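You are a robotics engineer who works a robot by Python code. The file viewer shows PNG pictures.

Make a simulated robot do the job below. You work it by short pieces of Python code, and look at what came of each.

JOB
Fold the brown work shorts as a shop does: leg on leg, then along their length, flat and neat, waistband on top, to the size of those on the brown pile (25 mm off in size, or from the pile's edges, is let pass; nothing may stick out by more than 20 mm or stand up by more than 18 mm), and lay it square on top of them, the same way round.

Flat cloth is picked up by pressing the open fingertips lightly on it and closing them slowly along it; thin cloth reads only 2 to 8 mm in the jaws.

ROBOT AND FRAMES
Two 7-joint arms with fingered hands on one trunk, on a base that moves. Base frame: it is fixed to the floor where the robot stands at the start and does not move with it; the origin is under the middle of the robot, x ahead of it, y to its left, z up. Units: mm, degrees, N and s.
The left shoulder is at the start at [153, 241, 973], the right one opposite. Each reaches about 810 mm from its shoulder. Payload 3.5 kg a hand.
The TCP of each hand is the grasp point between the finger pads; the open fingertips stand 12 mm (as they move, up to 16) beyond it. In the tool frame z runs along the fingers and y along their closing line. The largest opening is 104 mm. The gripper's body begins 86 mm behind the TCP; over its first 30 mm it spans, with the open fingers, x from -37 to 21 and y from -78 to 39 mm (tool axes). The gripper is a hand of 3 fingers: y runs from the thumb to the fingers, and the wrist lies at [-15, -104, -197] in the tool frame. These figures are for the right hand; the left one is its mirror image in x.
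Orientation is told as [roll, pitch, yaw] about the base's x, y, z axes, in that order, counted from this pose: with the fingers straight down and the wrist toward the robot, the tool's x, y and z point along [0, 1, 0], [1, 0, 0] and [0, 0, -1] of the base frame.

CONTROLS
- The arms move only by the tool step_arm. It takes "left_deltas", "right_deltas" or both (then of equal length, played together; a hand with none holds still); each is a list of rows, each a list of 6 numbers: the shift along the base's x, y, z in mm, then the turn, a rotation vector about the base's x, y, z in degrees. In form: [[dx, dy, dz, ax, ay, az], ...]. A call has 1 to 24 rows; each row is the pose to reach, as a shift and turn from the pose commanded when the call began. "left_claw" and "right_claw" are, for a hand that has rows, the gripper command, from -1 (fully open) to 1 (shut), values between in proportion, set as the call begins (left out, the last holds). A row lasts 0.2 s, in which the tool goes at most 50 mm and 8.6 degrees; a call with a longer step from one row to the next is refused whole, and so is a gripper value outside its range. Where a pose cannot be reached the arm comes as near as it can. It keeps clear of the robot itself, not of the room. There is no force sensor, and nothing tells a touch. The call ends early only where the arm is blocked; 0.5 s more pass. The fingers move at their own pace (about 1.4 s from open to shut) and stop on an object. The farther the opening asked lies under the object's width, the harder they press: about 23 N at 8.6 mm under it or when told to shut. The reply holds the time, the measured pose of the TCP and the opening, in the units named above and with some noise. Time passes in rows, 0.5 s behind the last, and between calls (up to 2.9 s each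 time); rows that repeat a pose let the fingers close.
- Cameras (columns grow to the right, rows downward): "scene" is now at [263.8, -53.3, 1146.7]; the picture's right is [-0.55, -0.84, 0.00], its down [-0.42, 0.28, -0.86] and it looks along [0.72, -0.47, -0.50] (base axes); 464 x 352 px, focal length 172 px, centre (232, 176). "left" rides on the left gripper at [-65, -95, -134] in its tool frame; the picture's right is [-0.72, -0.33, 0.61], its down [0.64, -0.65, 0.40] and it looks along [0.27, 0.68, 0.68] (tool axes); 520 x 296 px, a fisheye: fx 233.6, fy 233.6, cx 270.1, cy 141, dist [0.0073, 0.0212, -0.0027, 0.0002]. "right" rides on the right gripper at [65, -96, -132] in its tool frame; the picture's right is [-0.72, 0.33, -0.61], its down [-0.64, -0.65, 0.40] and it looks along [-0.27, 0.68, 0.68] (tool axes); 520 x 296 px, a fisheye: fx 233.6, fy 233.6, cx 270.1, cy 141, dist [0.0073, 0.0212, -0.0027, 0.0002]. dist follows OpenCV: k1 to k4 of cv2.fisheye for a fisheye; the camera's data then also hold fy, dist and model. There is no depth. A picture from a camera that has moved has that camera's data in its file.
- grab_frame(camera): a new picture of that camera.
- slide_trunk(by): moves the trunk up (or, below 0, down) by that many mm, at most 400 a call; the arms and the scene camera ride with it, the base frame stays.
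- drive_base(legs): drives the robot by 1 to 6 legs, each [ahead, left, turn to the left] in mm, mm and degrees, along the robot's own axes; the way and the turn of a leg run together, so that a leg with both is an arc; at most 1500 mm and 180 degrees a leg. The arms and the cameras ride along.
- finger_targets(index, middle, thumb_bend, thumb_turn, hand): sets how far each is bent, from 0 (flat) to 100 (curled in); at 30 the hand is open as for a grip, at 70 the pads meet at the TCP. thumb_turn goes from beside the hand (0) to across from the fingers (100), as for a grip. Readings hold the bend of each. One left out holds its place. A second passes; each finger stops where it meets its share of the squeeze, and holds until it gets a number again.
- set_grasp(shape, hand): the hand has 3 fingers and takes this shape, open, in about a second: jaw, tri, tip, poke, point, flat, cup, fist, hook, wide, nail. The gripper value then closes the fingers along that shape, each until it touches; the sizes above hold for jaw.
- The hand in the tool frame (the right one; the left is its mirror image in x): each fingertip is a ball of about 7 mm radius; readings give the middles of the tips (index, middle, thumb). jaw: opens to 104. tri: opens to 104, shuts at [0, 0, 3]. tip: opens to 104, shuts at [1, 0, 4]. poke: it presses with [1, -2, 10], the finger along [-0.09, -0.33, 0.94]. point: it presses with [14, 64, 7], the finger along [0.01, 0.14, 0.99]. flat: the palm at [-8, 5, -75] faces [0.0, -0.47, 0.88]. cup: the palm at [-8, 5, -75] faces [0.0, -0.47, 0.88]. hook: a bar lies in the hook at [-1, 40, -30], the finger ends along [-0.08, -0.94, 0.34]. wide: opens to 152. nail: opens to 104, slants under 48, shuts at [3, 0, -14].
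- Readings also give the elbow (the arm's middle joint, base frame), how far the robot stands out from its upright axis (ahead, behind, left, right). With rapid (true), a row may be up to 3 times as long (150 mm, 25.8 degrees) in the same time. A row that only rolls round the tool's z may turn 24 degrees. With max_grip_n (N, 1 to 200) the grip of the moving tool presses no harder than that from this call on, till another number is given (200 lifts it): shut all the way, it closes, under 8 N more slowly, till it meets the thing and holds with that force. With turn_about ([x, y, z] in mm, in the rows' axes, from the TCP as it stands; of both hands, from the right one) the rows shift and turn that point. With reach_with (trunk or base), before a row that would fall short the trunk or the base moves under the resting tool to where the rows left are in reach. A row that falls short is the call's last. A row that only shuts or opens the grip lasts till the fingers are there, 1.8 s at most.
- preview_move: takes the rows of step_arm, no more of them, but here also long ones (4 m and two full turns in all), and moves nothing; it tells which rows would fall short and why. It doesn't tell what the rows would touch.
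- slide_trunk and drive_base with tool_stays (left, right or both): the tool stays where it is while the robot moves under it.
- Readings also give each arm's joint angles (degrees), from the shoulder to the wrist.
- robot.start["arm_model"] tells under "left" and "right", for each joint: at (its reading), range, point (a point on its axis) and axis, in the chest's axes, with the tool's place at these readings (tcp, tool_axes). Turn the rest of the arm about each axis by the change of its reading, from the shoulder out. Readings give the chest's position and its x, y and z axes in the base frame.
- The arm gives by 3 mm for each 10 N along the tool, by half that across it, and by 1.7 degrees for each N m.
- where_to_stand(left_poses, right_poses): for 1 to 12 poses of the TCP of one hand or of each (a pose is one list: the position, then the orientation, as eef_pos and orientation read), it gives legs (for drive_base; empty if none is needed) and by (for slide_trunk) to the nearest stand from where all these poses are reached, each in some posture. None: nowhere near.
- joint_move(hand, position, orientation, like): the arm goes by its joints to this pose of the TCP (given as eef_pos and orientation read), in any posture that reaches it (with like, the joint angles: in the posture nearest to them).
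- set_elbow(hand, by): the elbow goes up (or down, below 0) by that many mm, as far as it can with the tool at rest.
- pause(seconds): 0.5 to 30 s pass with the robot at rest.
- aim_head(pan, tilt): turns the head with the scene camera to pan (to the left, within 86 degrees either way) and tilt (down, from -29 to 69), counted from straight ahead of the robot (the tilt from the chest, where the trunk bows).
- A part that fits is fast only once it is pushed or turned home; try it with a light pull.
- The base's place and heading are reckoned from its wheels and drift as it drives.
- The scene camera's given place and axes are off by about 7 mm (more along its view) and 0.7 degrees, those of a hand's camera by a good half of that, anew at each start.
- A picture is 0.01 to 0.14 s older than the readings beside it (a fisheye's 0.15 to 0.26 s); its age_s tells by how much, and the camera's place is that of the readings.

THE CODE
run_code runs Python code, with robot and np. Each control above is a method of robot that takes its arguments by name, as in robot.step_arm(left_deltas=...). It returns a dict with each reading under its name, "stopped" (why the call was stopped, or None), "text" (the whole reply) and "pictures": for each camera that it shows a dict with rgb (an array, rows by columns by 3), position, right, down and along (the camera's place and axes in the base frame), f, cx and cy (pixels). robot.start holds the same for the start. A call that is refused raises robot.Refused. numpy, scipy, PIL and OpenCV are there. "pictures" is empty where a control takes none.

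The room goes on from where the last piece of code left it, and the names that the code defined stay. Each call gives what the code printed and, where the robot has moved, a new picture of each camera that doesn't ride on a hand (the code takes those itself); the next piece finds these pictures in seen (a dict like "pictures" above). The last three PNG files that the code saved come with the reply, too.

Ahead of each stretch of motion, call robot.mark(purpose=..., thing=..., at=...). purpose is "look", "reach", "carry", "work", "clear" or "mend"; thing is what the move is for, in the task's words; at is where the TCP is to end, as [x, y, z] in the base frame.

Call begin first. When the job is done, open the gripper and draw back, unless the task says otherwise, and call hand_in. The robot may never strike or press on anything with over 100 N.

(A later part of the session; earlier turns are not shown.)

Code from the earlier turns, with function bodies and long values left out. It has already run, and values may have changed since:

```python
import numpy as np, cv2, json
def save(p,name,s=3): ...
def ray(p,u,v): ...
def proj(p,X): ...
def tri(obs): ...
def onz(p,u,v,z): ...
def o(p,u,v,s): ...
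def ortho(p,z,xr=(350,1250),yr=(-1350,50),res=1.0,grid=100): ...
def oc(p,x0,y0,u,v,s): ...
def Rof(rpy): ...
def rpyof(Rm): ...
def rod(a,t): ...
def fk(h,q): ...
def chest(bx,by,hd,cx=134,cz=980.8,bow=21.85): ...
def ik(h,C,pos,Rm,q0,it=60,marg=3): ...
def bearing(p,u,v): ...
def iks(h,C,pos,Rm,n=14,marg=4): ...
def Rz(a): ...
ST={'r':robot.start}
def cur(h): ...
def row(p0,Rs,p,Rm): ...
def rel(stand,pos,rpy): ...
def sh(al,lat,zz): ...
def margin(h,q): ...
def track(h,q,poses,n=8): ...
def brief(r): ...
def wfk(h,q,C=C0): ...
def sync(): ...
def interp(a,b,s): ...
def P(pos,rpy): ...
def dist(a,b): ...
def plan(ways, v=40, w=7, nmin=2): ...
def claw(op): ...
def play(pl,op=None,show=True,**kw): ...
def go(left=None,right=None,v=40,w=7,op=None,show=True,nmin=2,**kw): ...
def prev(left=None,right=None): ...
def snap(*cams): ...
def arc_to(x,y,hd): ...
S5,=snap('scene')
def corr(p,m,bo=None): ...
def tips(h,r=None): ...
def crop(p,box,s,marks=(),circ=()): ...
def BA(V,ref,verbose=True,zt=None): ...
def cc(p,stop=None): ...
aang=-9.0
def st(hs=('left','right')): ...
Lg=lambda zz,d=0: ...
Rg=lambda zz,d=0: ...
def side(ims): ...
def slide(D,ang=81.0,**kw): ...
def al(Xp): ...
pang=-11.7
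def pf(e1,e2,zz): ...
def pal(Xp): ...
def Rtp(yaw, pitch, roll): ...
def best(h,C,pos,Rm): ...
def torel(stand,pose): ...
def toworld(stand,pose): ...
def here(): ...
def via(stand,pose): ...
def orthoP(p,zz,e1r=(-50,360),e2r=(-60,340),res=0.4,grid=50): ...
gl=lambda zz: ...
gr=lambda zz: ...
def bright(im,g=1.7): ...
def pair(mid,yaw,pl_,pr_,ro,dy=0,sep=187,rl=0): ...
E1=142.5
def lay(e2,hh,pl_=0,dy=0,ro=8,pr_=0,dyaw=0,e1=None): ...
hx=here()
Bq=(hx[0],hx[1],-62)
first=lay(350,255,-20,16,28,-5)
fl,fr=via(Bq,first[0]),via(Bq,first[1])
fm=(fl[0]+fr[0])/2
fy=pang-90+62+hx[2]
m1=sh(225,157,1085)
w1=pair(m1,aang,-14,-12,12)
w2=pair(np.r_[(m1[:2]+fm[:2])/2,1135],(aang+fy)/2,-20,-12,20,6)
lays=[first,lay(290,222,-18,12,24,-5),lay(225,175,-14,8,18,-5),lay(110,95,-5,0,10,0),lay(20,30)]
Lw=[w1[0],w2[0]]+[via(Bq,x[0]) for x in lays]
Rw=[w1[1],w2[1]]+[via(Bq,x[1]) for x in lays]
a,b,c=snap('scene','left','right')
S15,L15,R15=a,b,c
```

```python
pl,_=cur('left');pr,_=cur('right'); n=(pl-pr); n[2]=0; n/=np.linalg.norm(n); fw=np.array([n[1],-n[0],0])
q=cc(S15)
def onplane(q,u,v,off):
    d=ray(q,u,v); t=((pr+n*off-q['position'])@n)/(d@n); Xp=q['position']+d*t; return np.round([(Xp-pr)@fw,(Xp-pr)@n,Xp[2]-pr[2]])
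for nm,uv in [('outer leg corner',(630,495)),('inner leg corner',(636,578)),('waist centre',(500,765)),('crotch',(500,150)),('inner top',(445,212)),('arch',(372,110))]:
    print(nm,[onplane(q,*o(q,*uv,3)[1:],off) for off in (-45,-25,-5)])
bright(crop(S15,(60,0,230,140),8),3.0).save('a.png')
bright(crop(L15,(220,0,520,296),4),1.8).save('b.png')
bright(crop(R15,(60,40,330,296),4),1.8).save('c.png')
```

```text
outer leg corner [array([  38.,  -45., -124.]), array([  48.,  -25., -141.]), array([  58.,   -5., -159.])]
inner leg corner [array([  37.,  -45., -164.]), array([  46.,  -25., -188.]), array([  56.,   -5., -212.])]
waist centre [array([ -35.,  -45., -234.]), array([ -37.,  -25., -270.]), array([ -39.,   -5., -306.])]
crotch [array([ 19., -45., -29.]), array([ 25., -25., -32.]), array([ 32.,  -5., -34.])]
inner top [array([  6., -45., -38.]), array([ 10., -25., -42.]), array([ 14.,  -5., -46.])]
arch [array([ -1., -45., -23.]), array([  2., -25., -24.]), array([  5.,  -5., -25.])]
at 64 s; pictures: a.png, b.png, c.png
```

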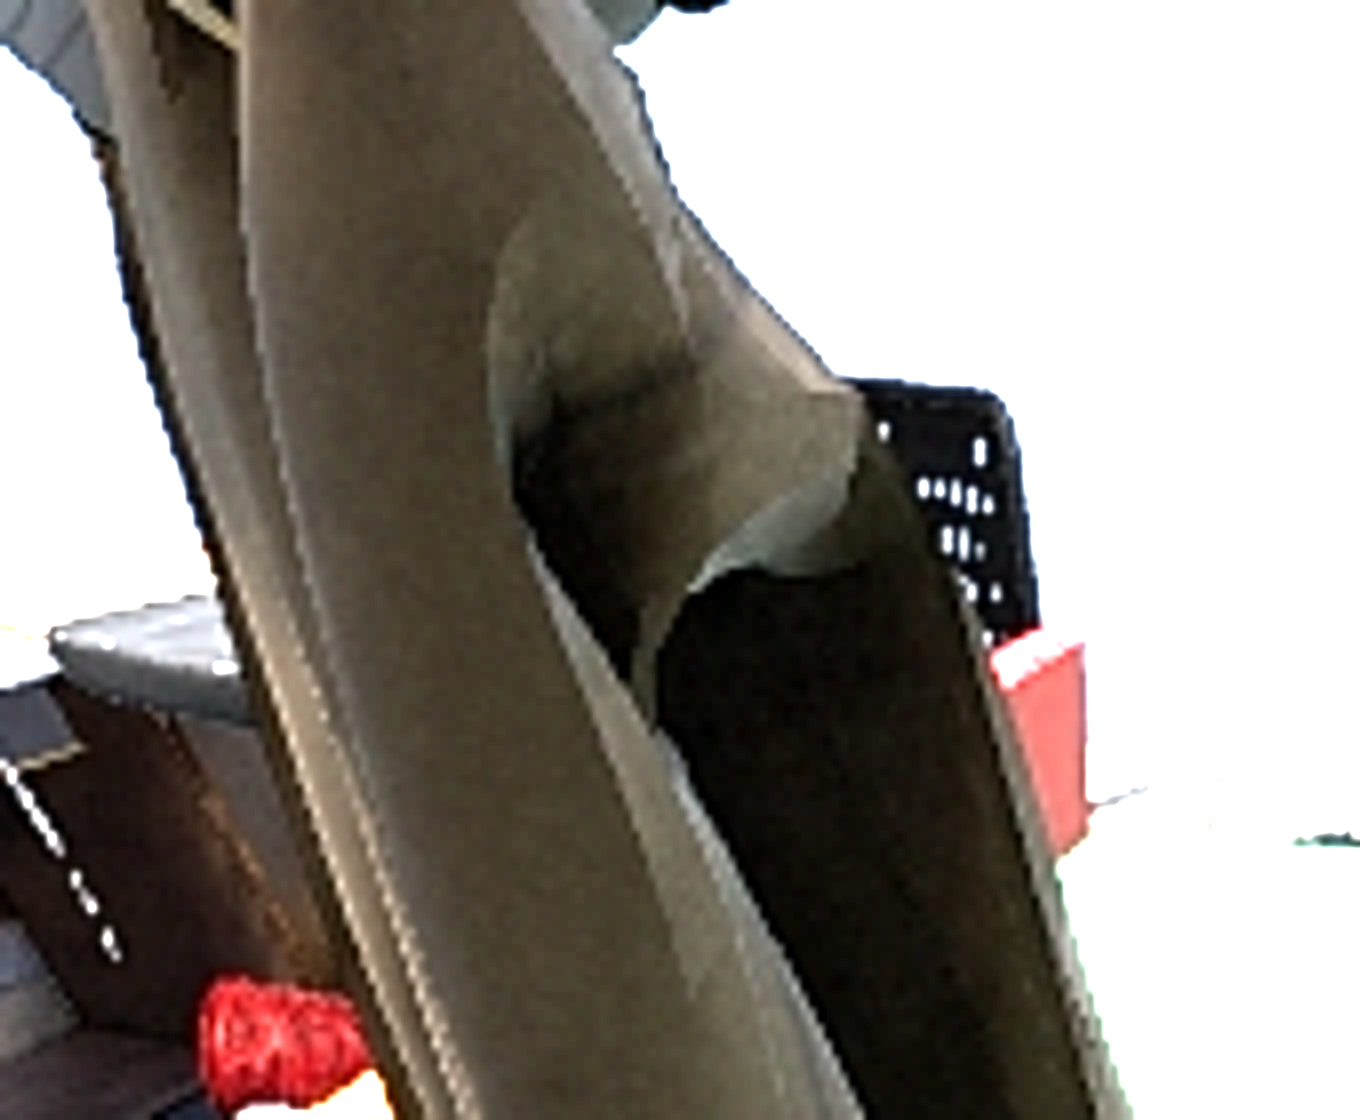

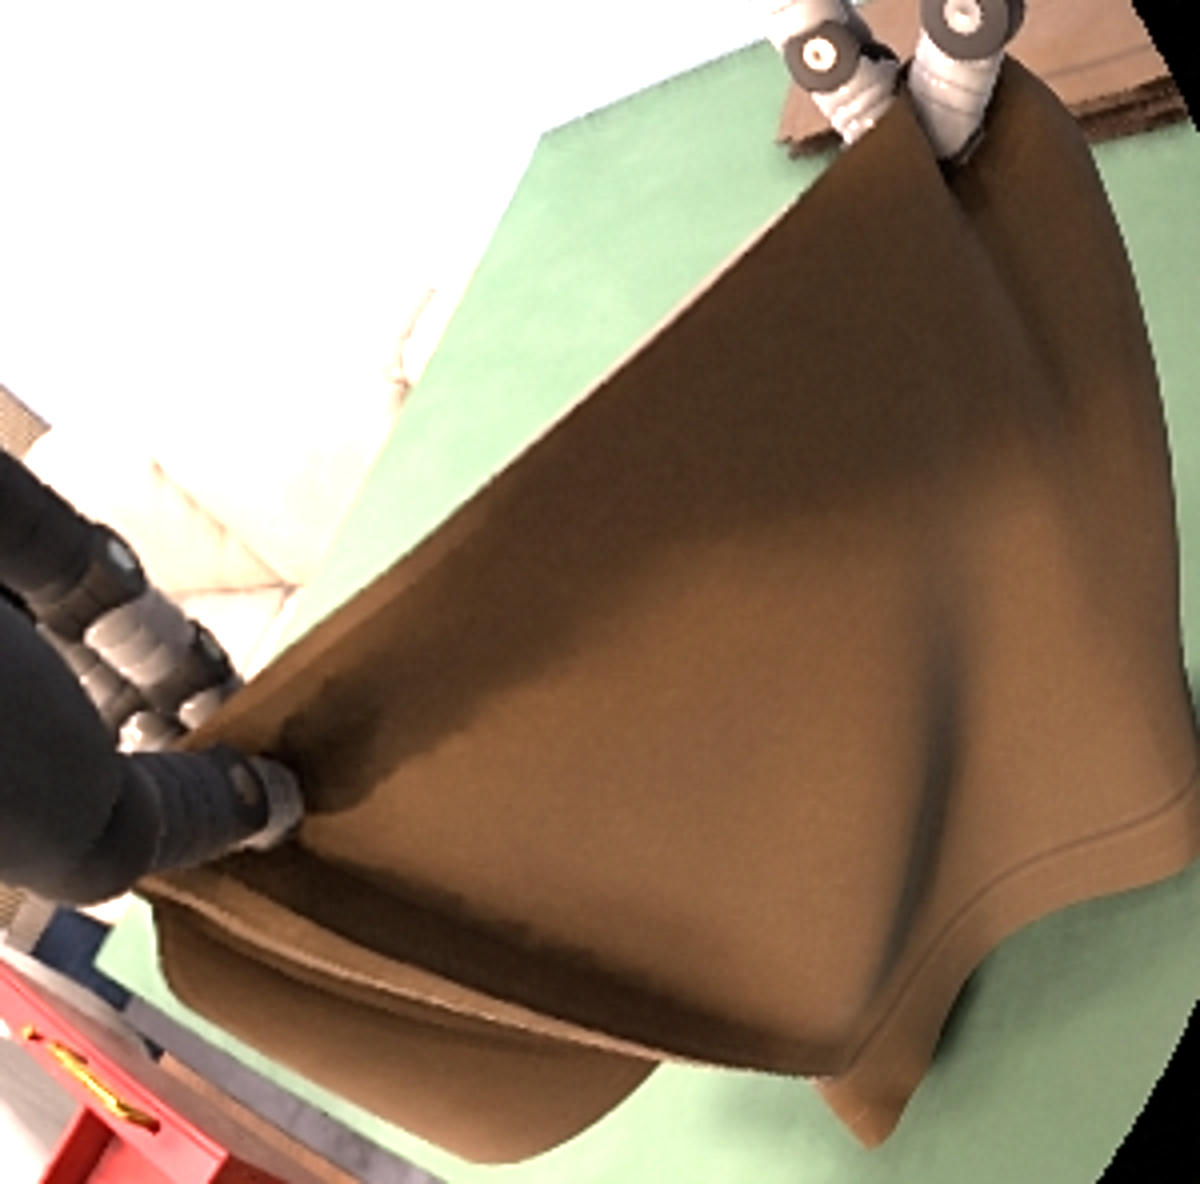

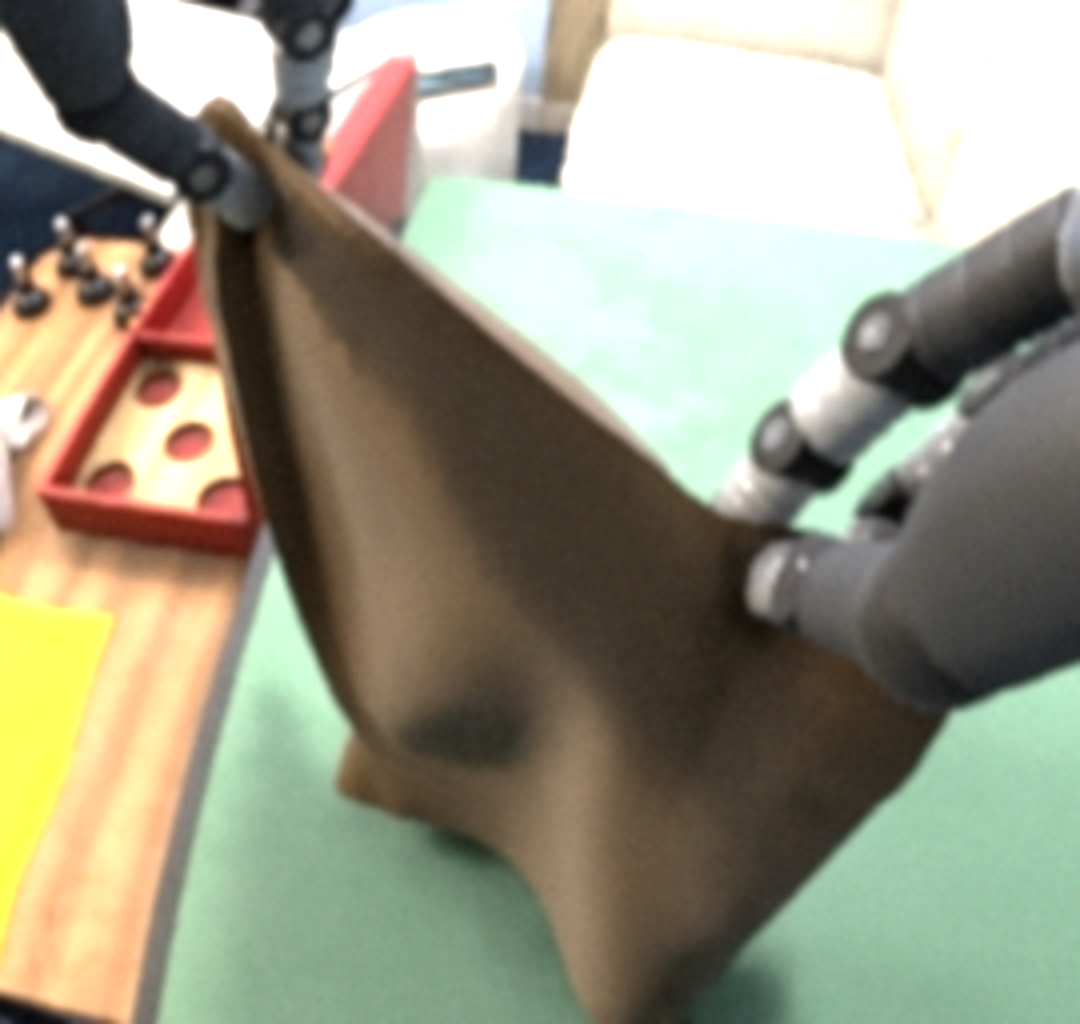

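```python
hx=here()
r=robot.drive_base(legs=[[0,0,float(-62-hx[2])]]); brief(r); sync()
a,b,c=snap('scene','left','right'); S16,L16,R16=a,b,c
side([bright(crop(b,(130,0,520,296),2),1.3),bright(crop(c,(0,0,390,296),2),1.3)]).save('a.png')
bright(crop(a,(0,0,464,352),3),1.4).save('b.png')
side([orthoP(cc(S16),887,res=0.5),orthoP(cc(S5),887,res=0.5)]).save('c.png')
```

```text
stopped None | clock 68.6 | left_eef_pos [668.0, -719.2, 1142.8] | left_orientation [0.1, -20.1, -101.9] | left_opening 0.0 | left_joint angles [135.3, 61.9, -51.1, 93.5, 107.3, -90.0, 5.4] | left_elbow [745.0, -418.0, 1053.0] | right_eef_pos [486.0, -682.0, 1142.0] | right_orientation [27.8, -4.9, -85.8] | right_opening 0.1 | right_joint angles [169.7, -8.0, -72.7, 80.7, 96.1, -102.9, 125.1] | right_elbow [160.0, -740.0, 1226.0] | robot x, y, heading [169.3, -393.6, -62.0] | chest position [232.5, -510.2, 979.8] |
at 69 s; pictures: scene, a.png, b.png, c.png
```

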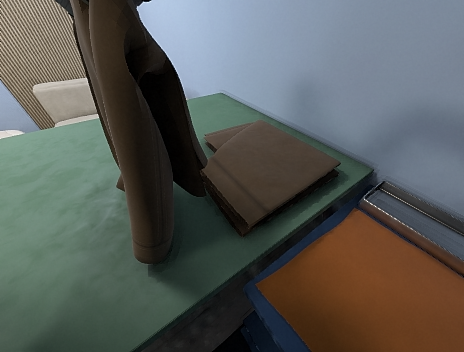

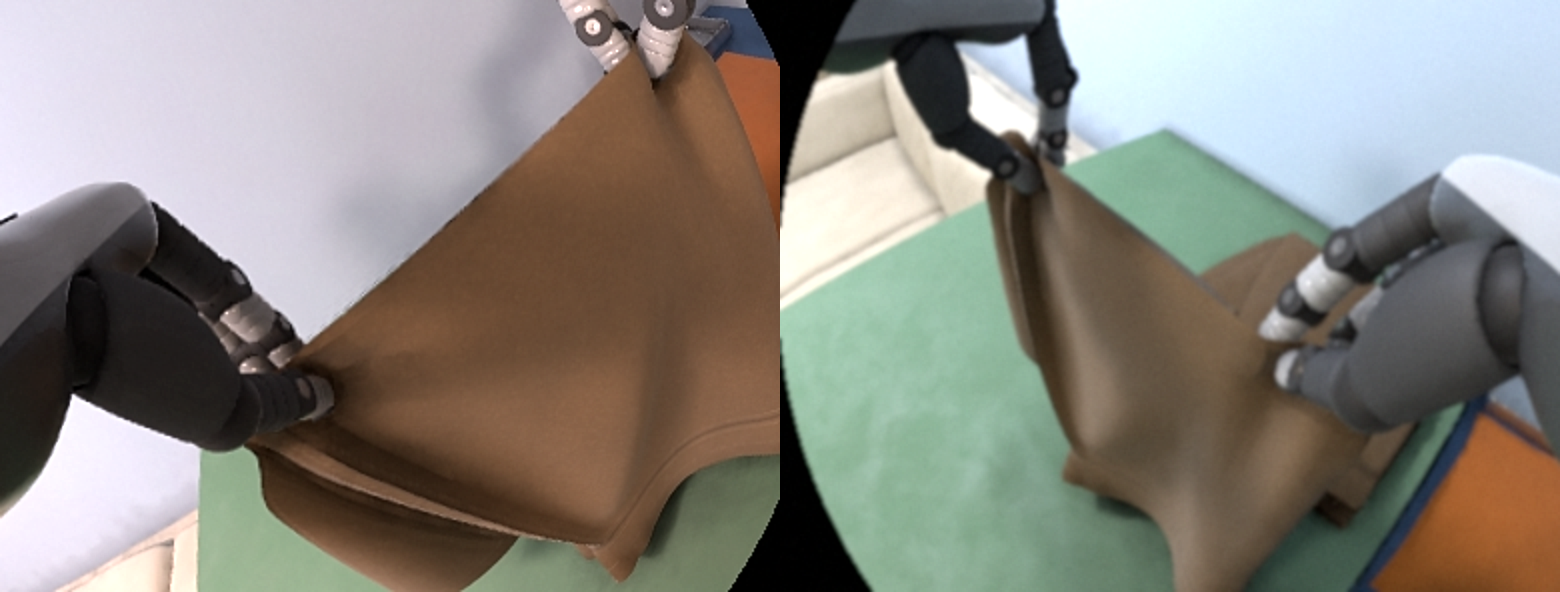

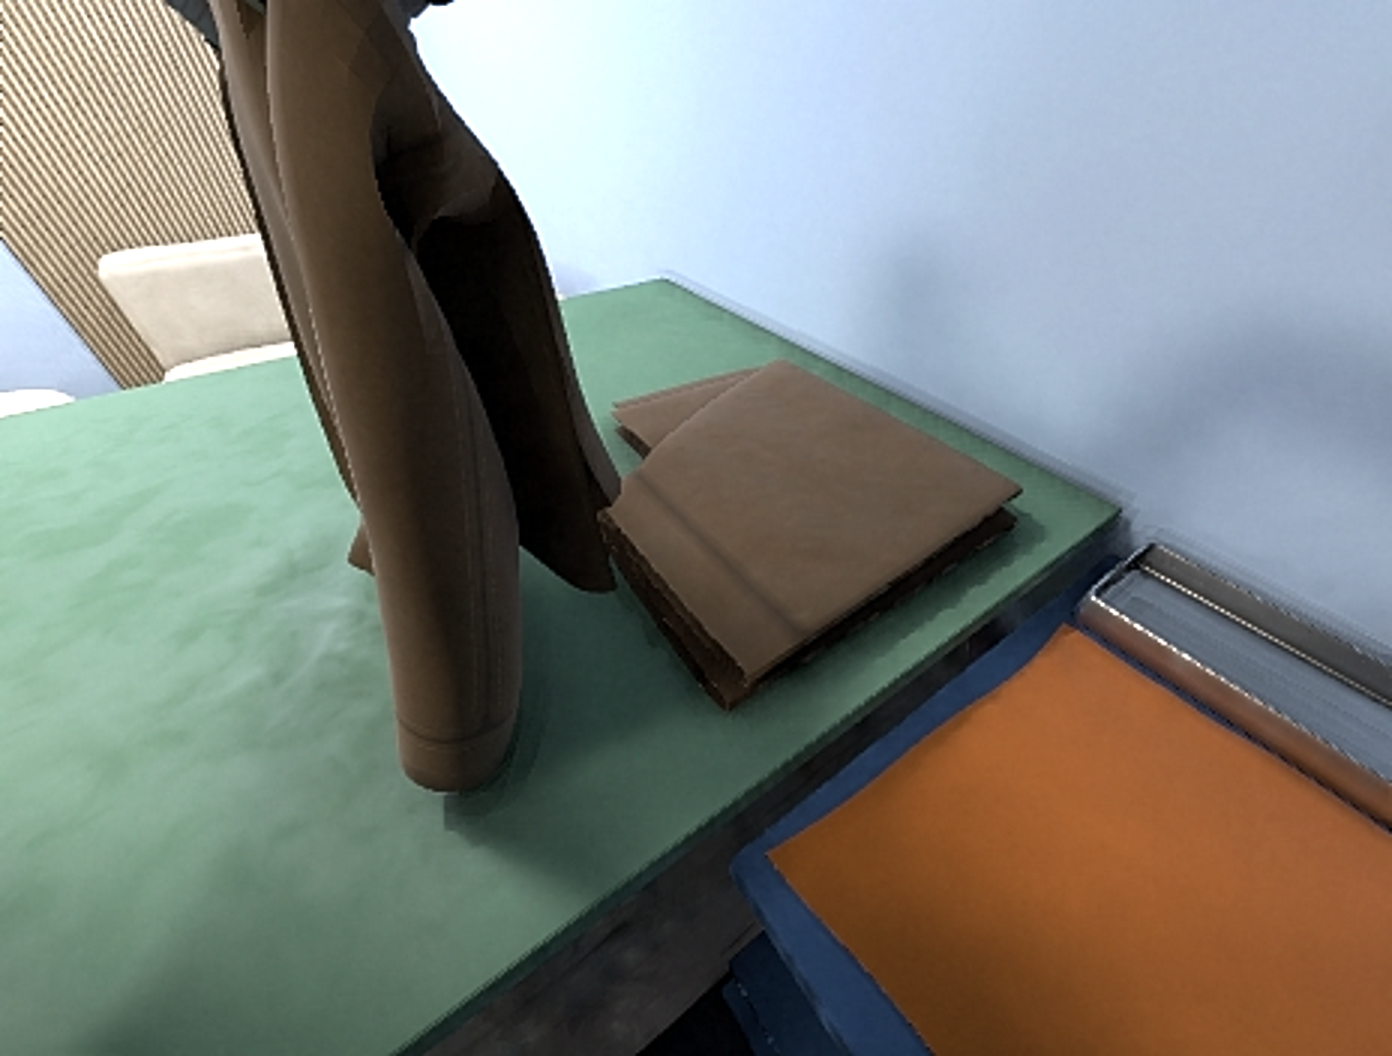

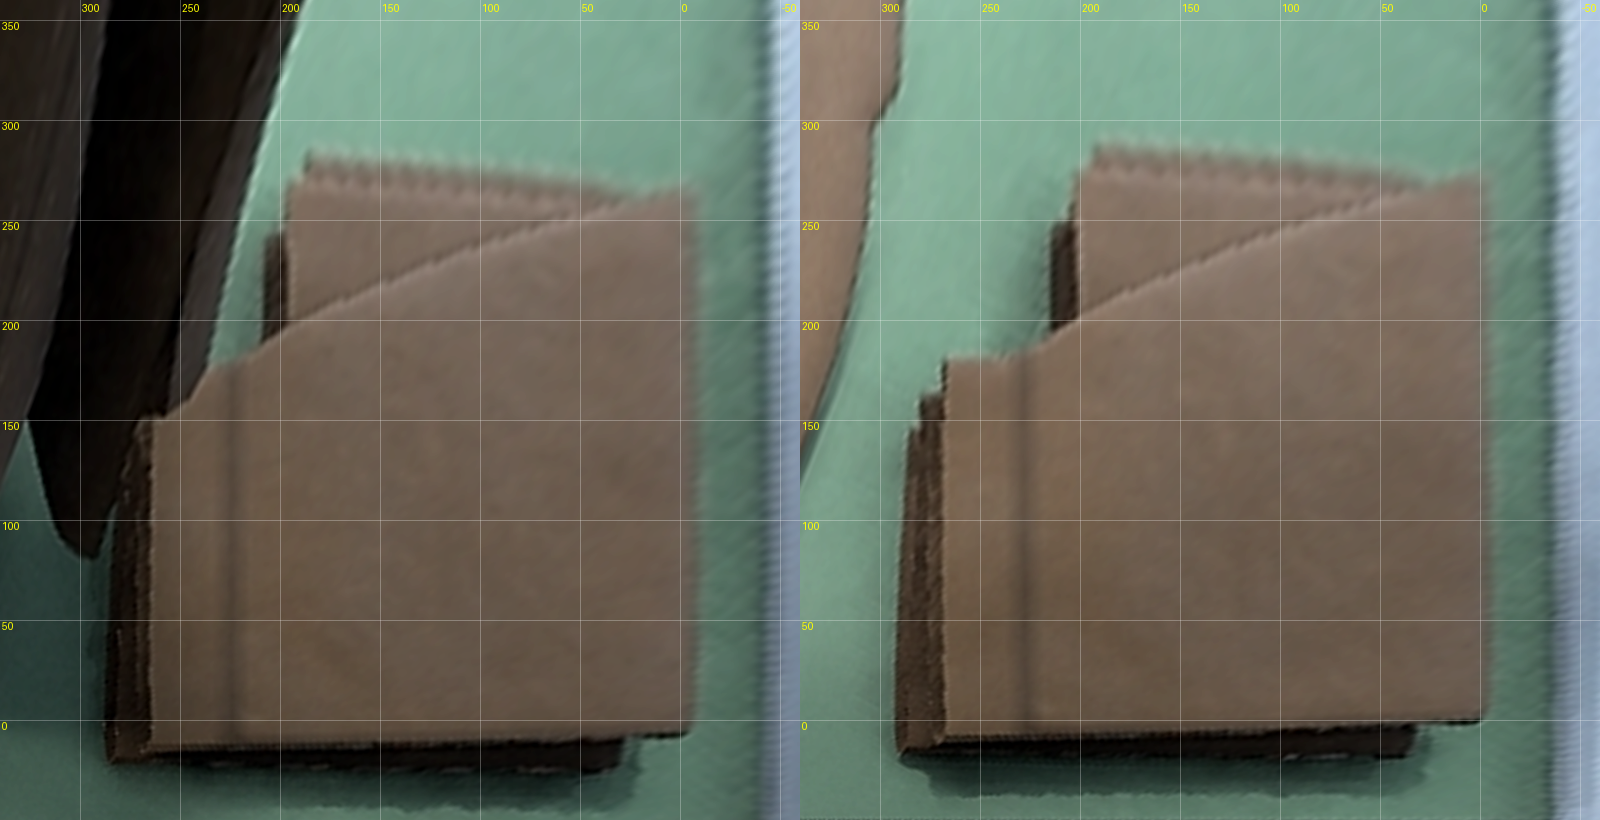

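```python
pO=pf(-6,-4,0)[:2]
slide(90,ang=pang+90)
pl,_=cur('left');pr,_=cur('right'); print(pal(pl),pal(pr))
ws=[lay(385,220,-18,12,24,-5),lay(322,170,-14,8,18,-5)]
ws2=[lay(210,105,-6,2,11,-1),lay(140,62,-2,0,8,0)]
prev([w[0] for w in ws+ws2],[w[1] for w in ws+ws2])
go([w[0] for w in ws],[w[1] for w in ws],v=18,w=4,show=False); st()
a,b,c=snap('scene','left','right'); S17,L17,R17=a,b,c
side([bright(crop(b,(130,0,520,296),2),1.3),bright(crop(c,(0,0,390,296),2),1.3)]).save('a.png')
bright(crop(a,(40,0,380,300),4),1.6).save('b.png')
```

```text
stopped None | clock 73.2 | left_eef_pos [684.3, -632.1, 1143.1] | left_orientation [0.0, -20.0, -101.9] | left_opening 0.0 | left_joint angles [135.3, 61.9, -51.1, 93.5, 107.3, -90.1, 5.5] | left_elbow [762.0, -331.0, 1053.0] | right_eef_pos [503.2, -594.9, 1141.9] | right_orientation [27.7, -4.9, -85.7] | right_opening 0.1 | right_joint angles [169.7, -8.1, -72.7, 80.6, 96.1, -102.8, 124.9] | right_elbow [177.0, -652.0, 1226.0] | robot x, y, heading [186.7, -305.7, -61.9] | chest position [249.3, -422.8, 979.7] | 
[240.8 443.9] [ 55.9 443.6]
every row is in reach
left fingertips at the last pose, as now bent (base frame): [[611.0, -931.0, 945.0], [625.0, -932.0, 946.0], [615.0, -915.0, 944.0]]
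right fingertips at the last pose, as now bent (base frame): [[446.0, -896.0, 948.0], [423.0, -894.0, 943.0], [436.0, -887.0, 948.0]]
left err [-0.8  0.5 -0.4] [-0.2  0.1 -0. ] pos [ 654.1 -750.  1056.6] op 0.0 bend [70.0, 71.0, 67.0, 99.0] tipz [1046.4 1047.1 1042.2] elb [756.0, -405.0, 1037.0]
right err [0.8 0.3 0. ] [-0.2  0.1 -0. ] pos [ 472.6 -712.3 1057. ] op 0.0 bend [70.0, 69.0, 73.0, 100.0] tipz [1048.7 1043.2 1048. ] elb [159.0, -716.0, 1199.0]
at 76 s; pictures: scene, a.png, b.png
```

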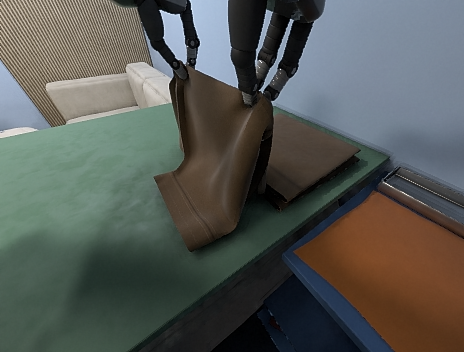

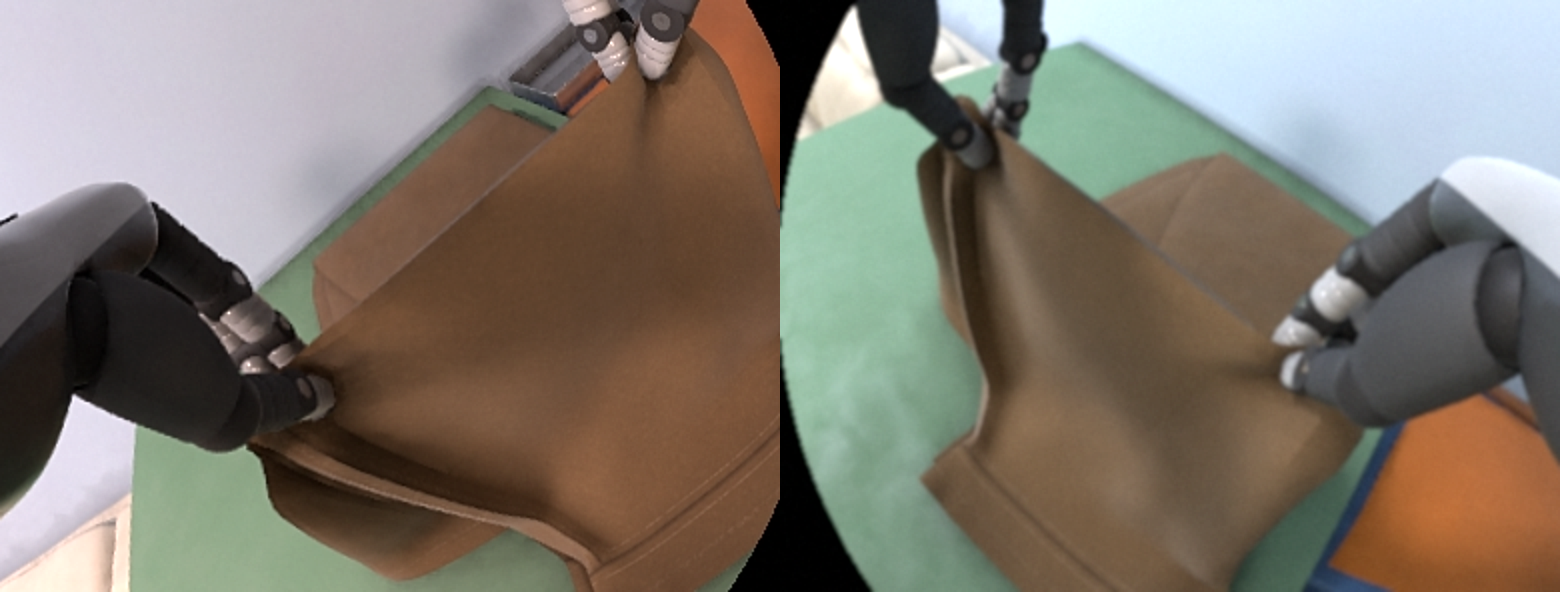

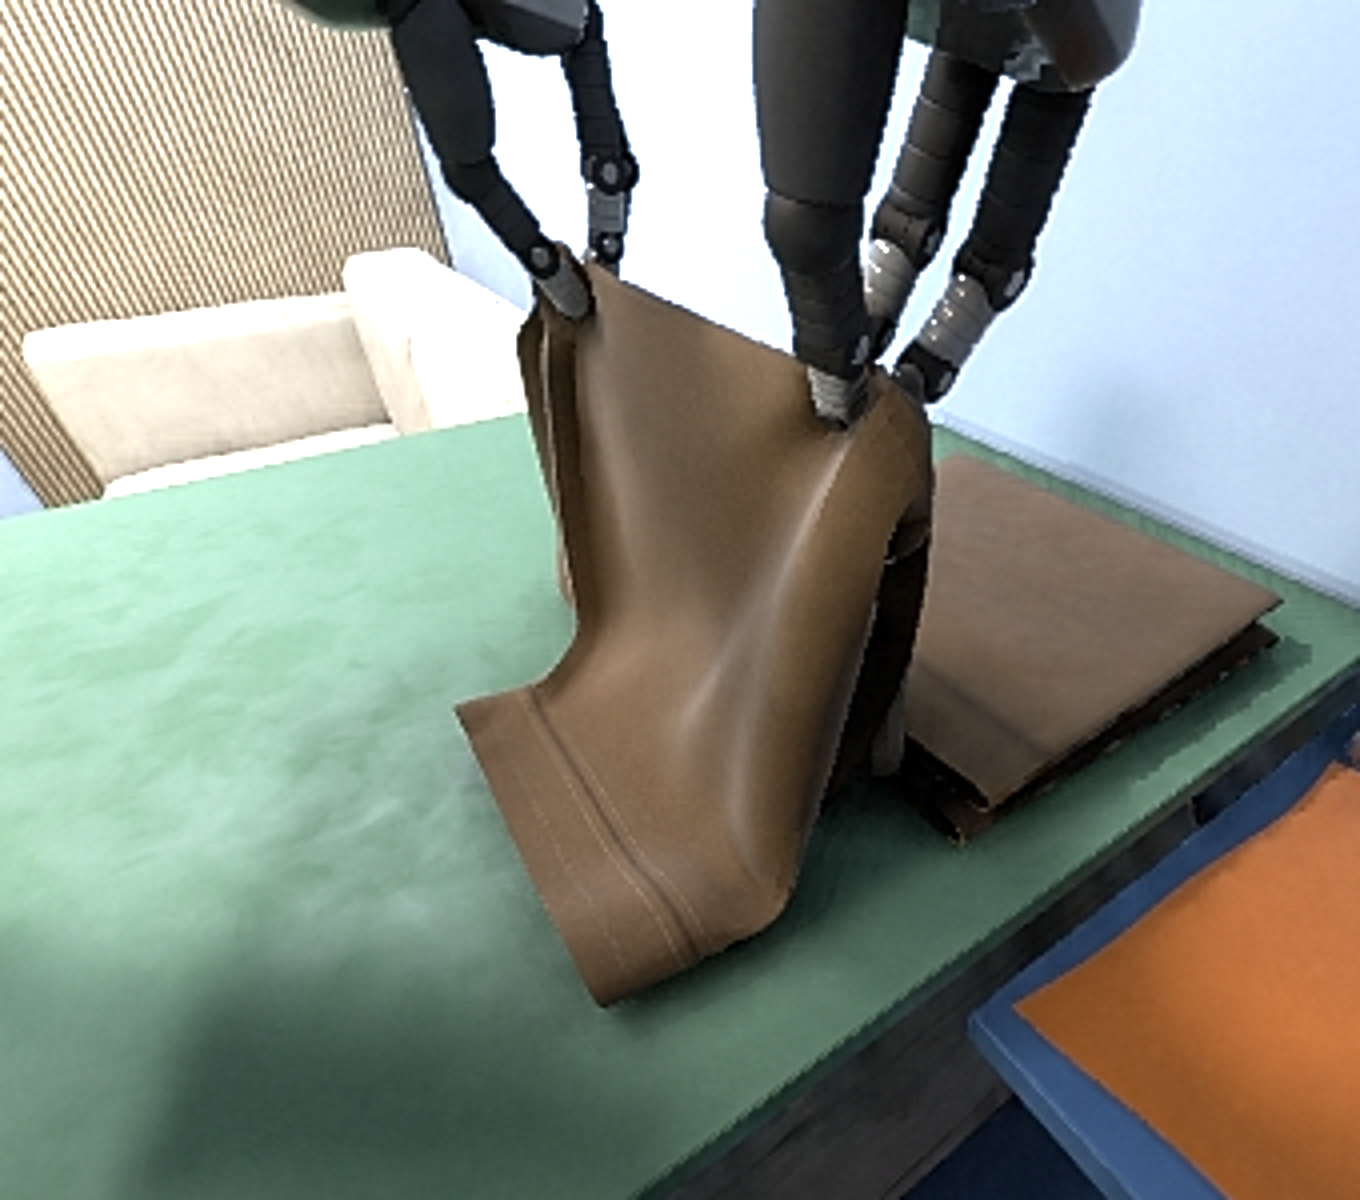

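```python
ws2=[lay(270,148,-10,5,15,-3),lay(205,108,-6,2,11,-1),lay(140,66,-2,0,8,0)]
go([w[0] for w in ws2],[w[1] for w in ws2],v=16,w=4,show=False); st()
a,b,c=snap('scene','left','right'); S18,L18,R18=a,b,c
side([bright(crop(b,(130,0,520,296),2),1.3),bright(crop(c,(0,0,390,296),2),1.3)]).save('a.png')
bright(crop(a,(140,60,380,250),6),1.6).save('b.png')
side([orthoP(cc(p),897,e2r=(-40,420),res=0.6) for p in (a,b)]).save('c.png')
```

```text
left err [-0.6  1.   0.3] [ 0.   0.2 -0. ] pos [ 617.4 -927.8  953.3] op 0.0 bend [70.0, 72.0, 67.0, 99.0] tipz [942.2 943.4 941.6] elb [645.0, -564.0, 1039.0]
right err [1.1 1.2 0. ] [-0.1 -0.1  0.2] pos [ 436.  -889.6  953. ] op 0.0 bend [70.0, 69.0, 73.0, 100.0] tipz [942.8 940.1 944.6] elb [136.0, -792.0, 1133.0]
at 80 s; pictures: scene, a.png, b.png, c.png
```

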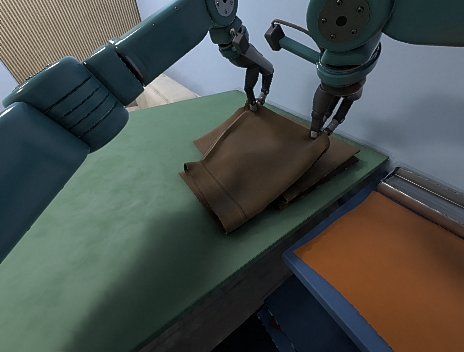

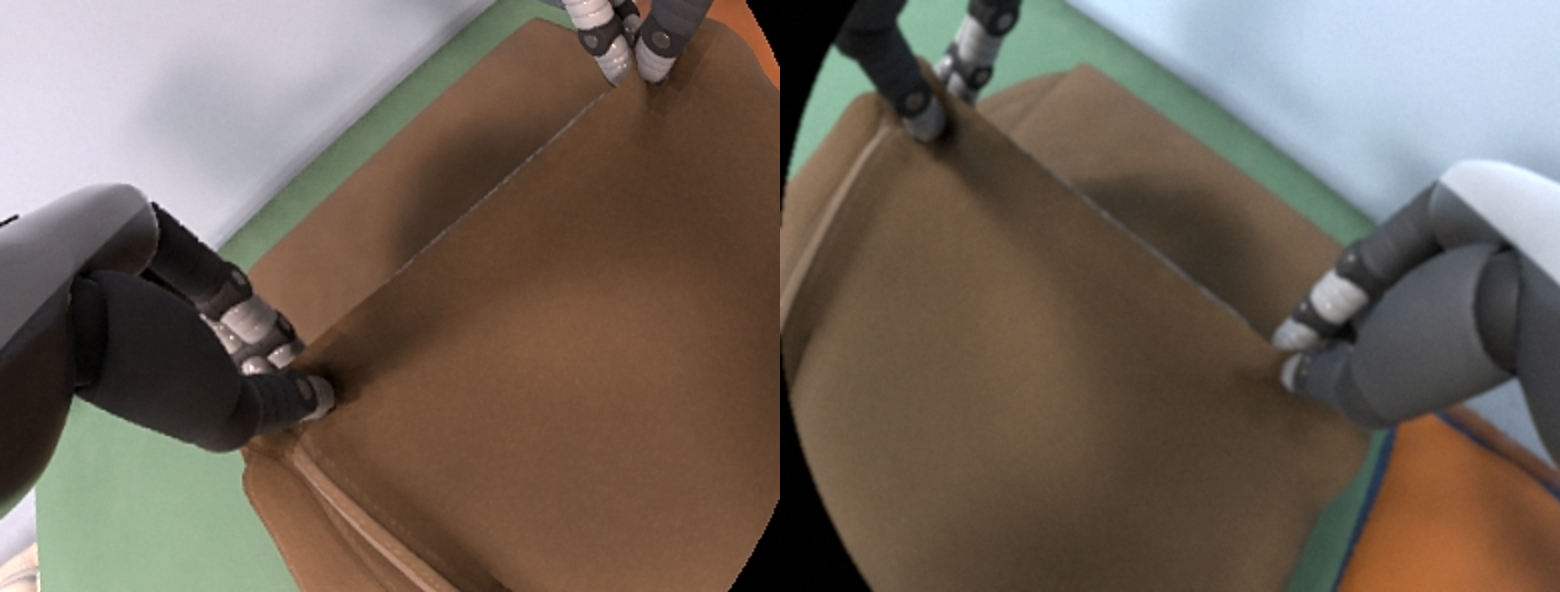

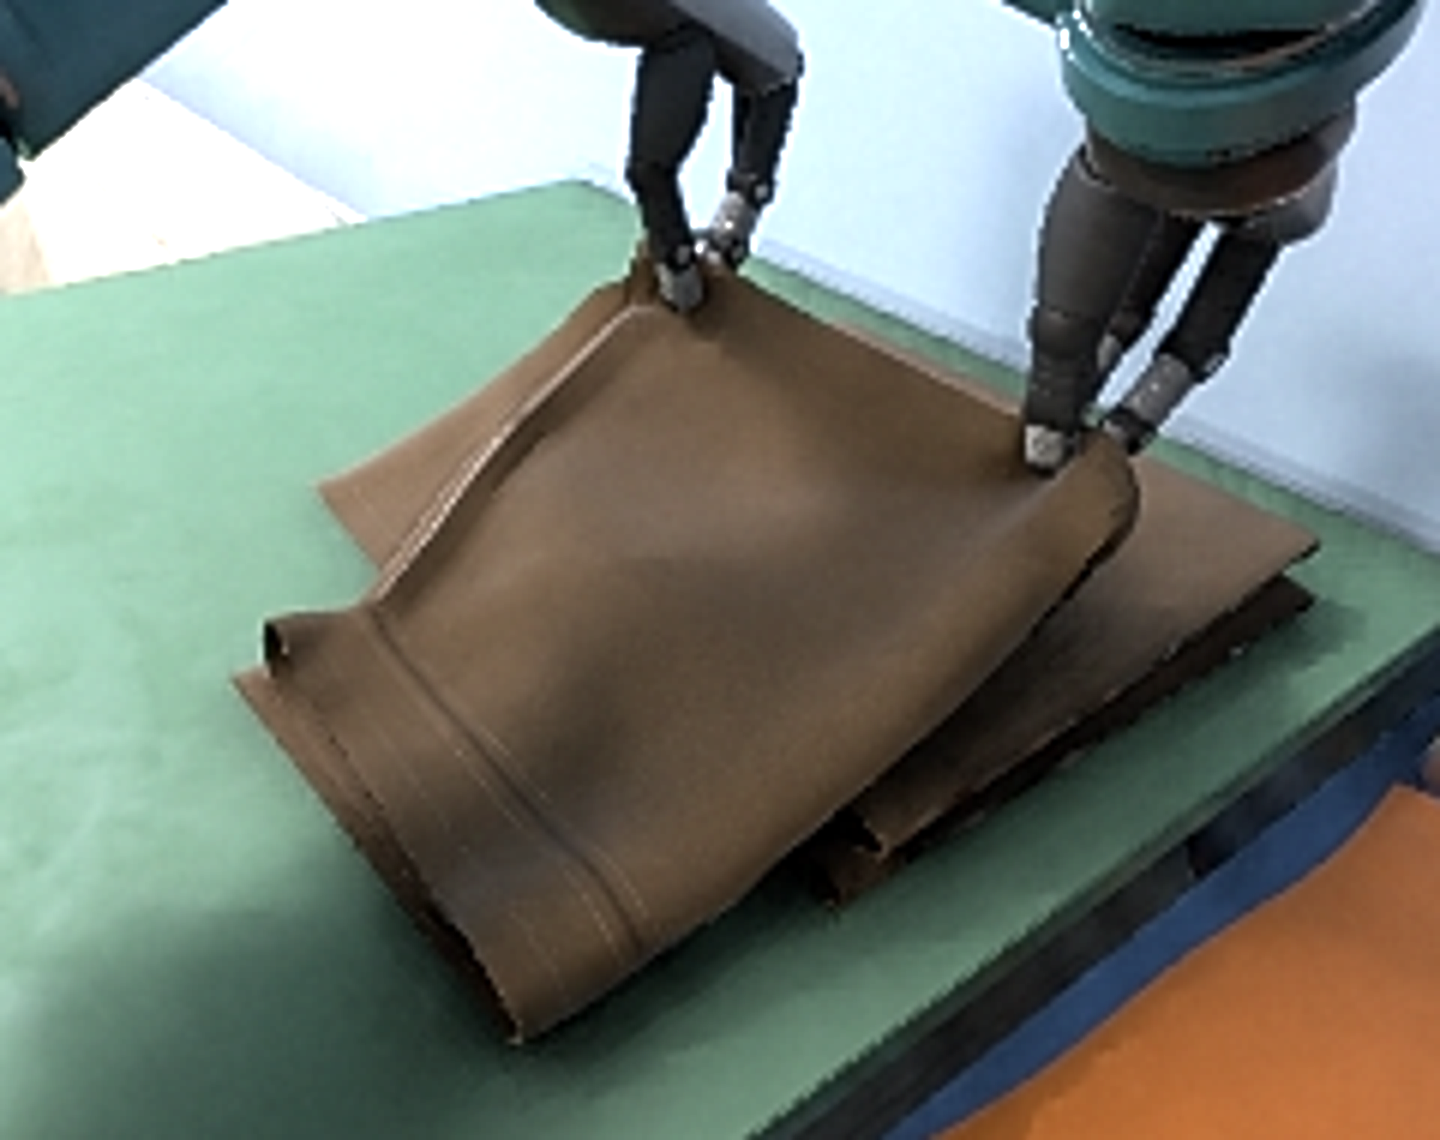

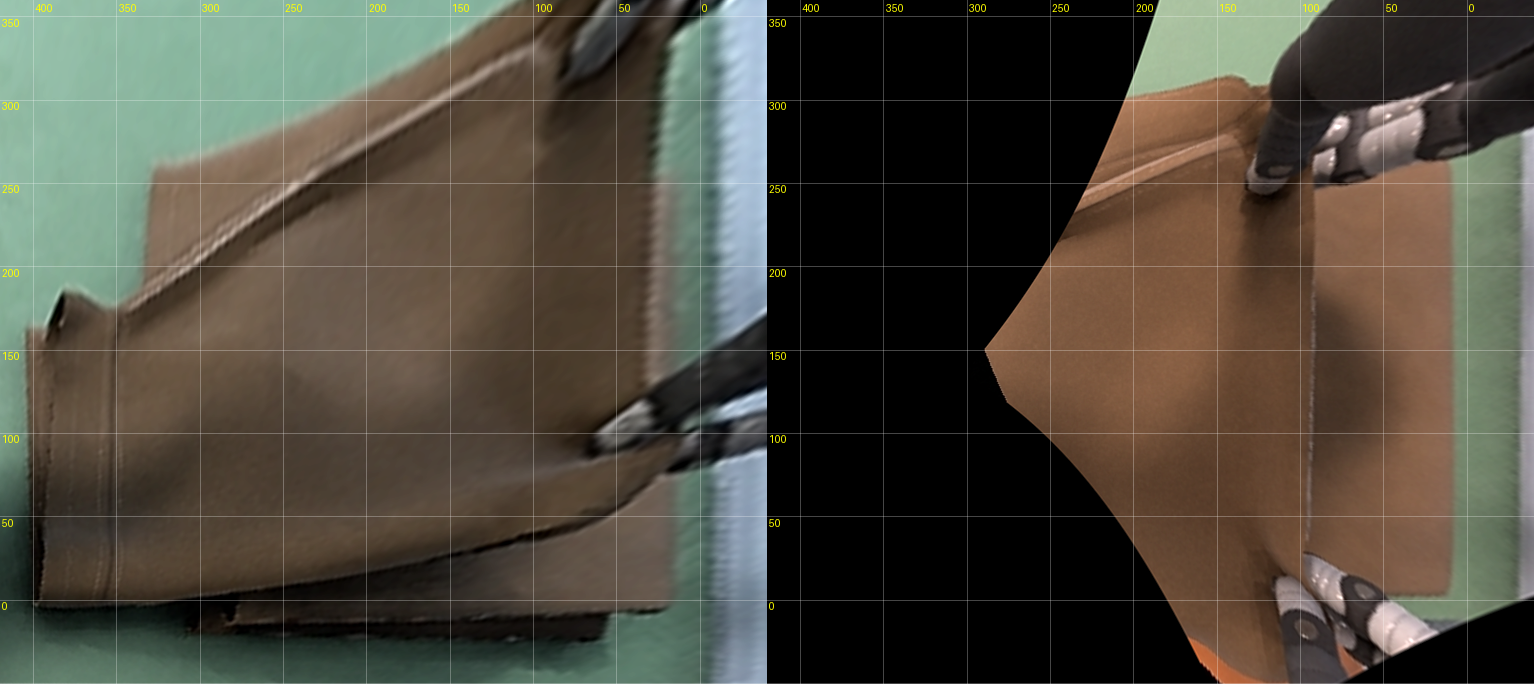

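```python
slide(92,ang=pang-90)
pl,_=cur('left');pr,_=cur('right'); print(pal(pl),pal(pr))
w_=lay(28,42,2,0,8,2); prev(*w_)
go(*w_,v=12,show=False); st()
a,b,c=snap('scene','left','right'); S19,L19,R19=a,b,c
side([bright(crop(b,(130,0,520,296),2),1.3),bright(crop(c,(0,0,390,296),2),1.3)]).save('a.png')
bright(crop(a,(170,80,380,260),7),1.6).save('b.png')
side([orthoP(cc(p),897,res=0.5) for p in (a,S16)]).save('c.png')
```

```text
stopped None | clock 82.0 | left_eef_pos [599.1, -1018.4, 953.3] | left_orientation [-0.1, -2.1, -101.6] | left_opening 0.0 | left_joint angles [122.6, 13.1, -69.5, 45.2, 86.1, -74.8, -7.1] | left_elbow [627.0, -654.0, 1039.1] | right_eef_pos [417.7, -980.3, 953.5] | right_orientation [8.0, 0.0, -101.5] | right_opening 0.0 | right_joint angles [145.0, 11.7, -101.4, 84.7, 85.2, -94.9, 110.3] | right_elbow [118.0, -883.0, 1133.0] | robot x, y, heading [169.7, -394.8, -62.0] | chest position [230.8, -512.3, 980.8] | 
[235.7  48.4] [50.3 48.9]
every row is in reach
left fingertips at the last pose, as now bent (base frame): [[588.0, -1041.0, 924.0], [603.0, -1041.0, 926.0], [593.0, -1024.0, 925.0]]
right fingertips at the last pose, as now bent (base frame): [[418.0, -1008.0, 926.0], [401.0, -1006.0, 922.0], [411.0, -997.0, 928.0]]
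left err [-0.7  0.3 -0.1] [0.1 0.1 0. ] pos [  594.6 -1038.1   928.9] op 0.0 bend [70.0, 71.0, 67.0, 99.0] tipz [917.5 918.9 918.2] elb [567.0, -686.0, 1047.0]
right err [0.7 0.1 0.8] [0.1 0.1 0. ] pos [  412.9 -1000.4   929.8] op 0.0 bend [70.0, 69.0, 73.0, 100.0] tipz [919.3 916.7 921.5] elb [112.0, -895.0, 1117.0]
at 83 s; pictures: scene, a.png, b.png, c.png
```

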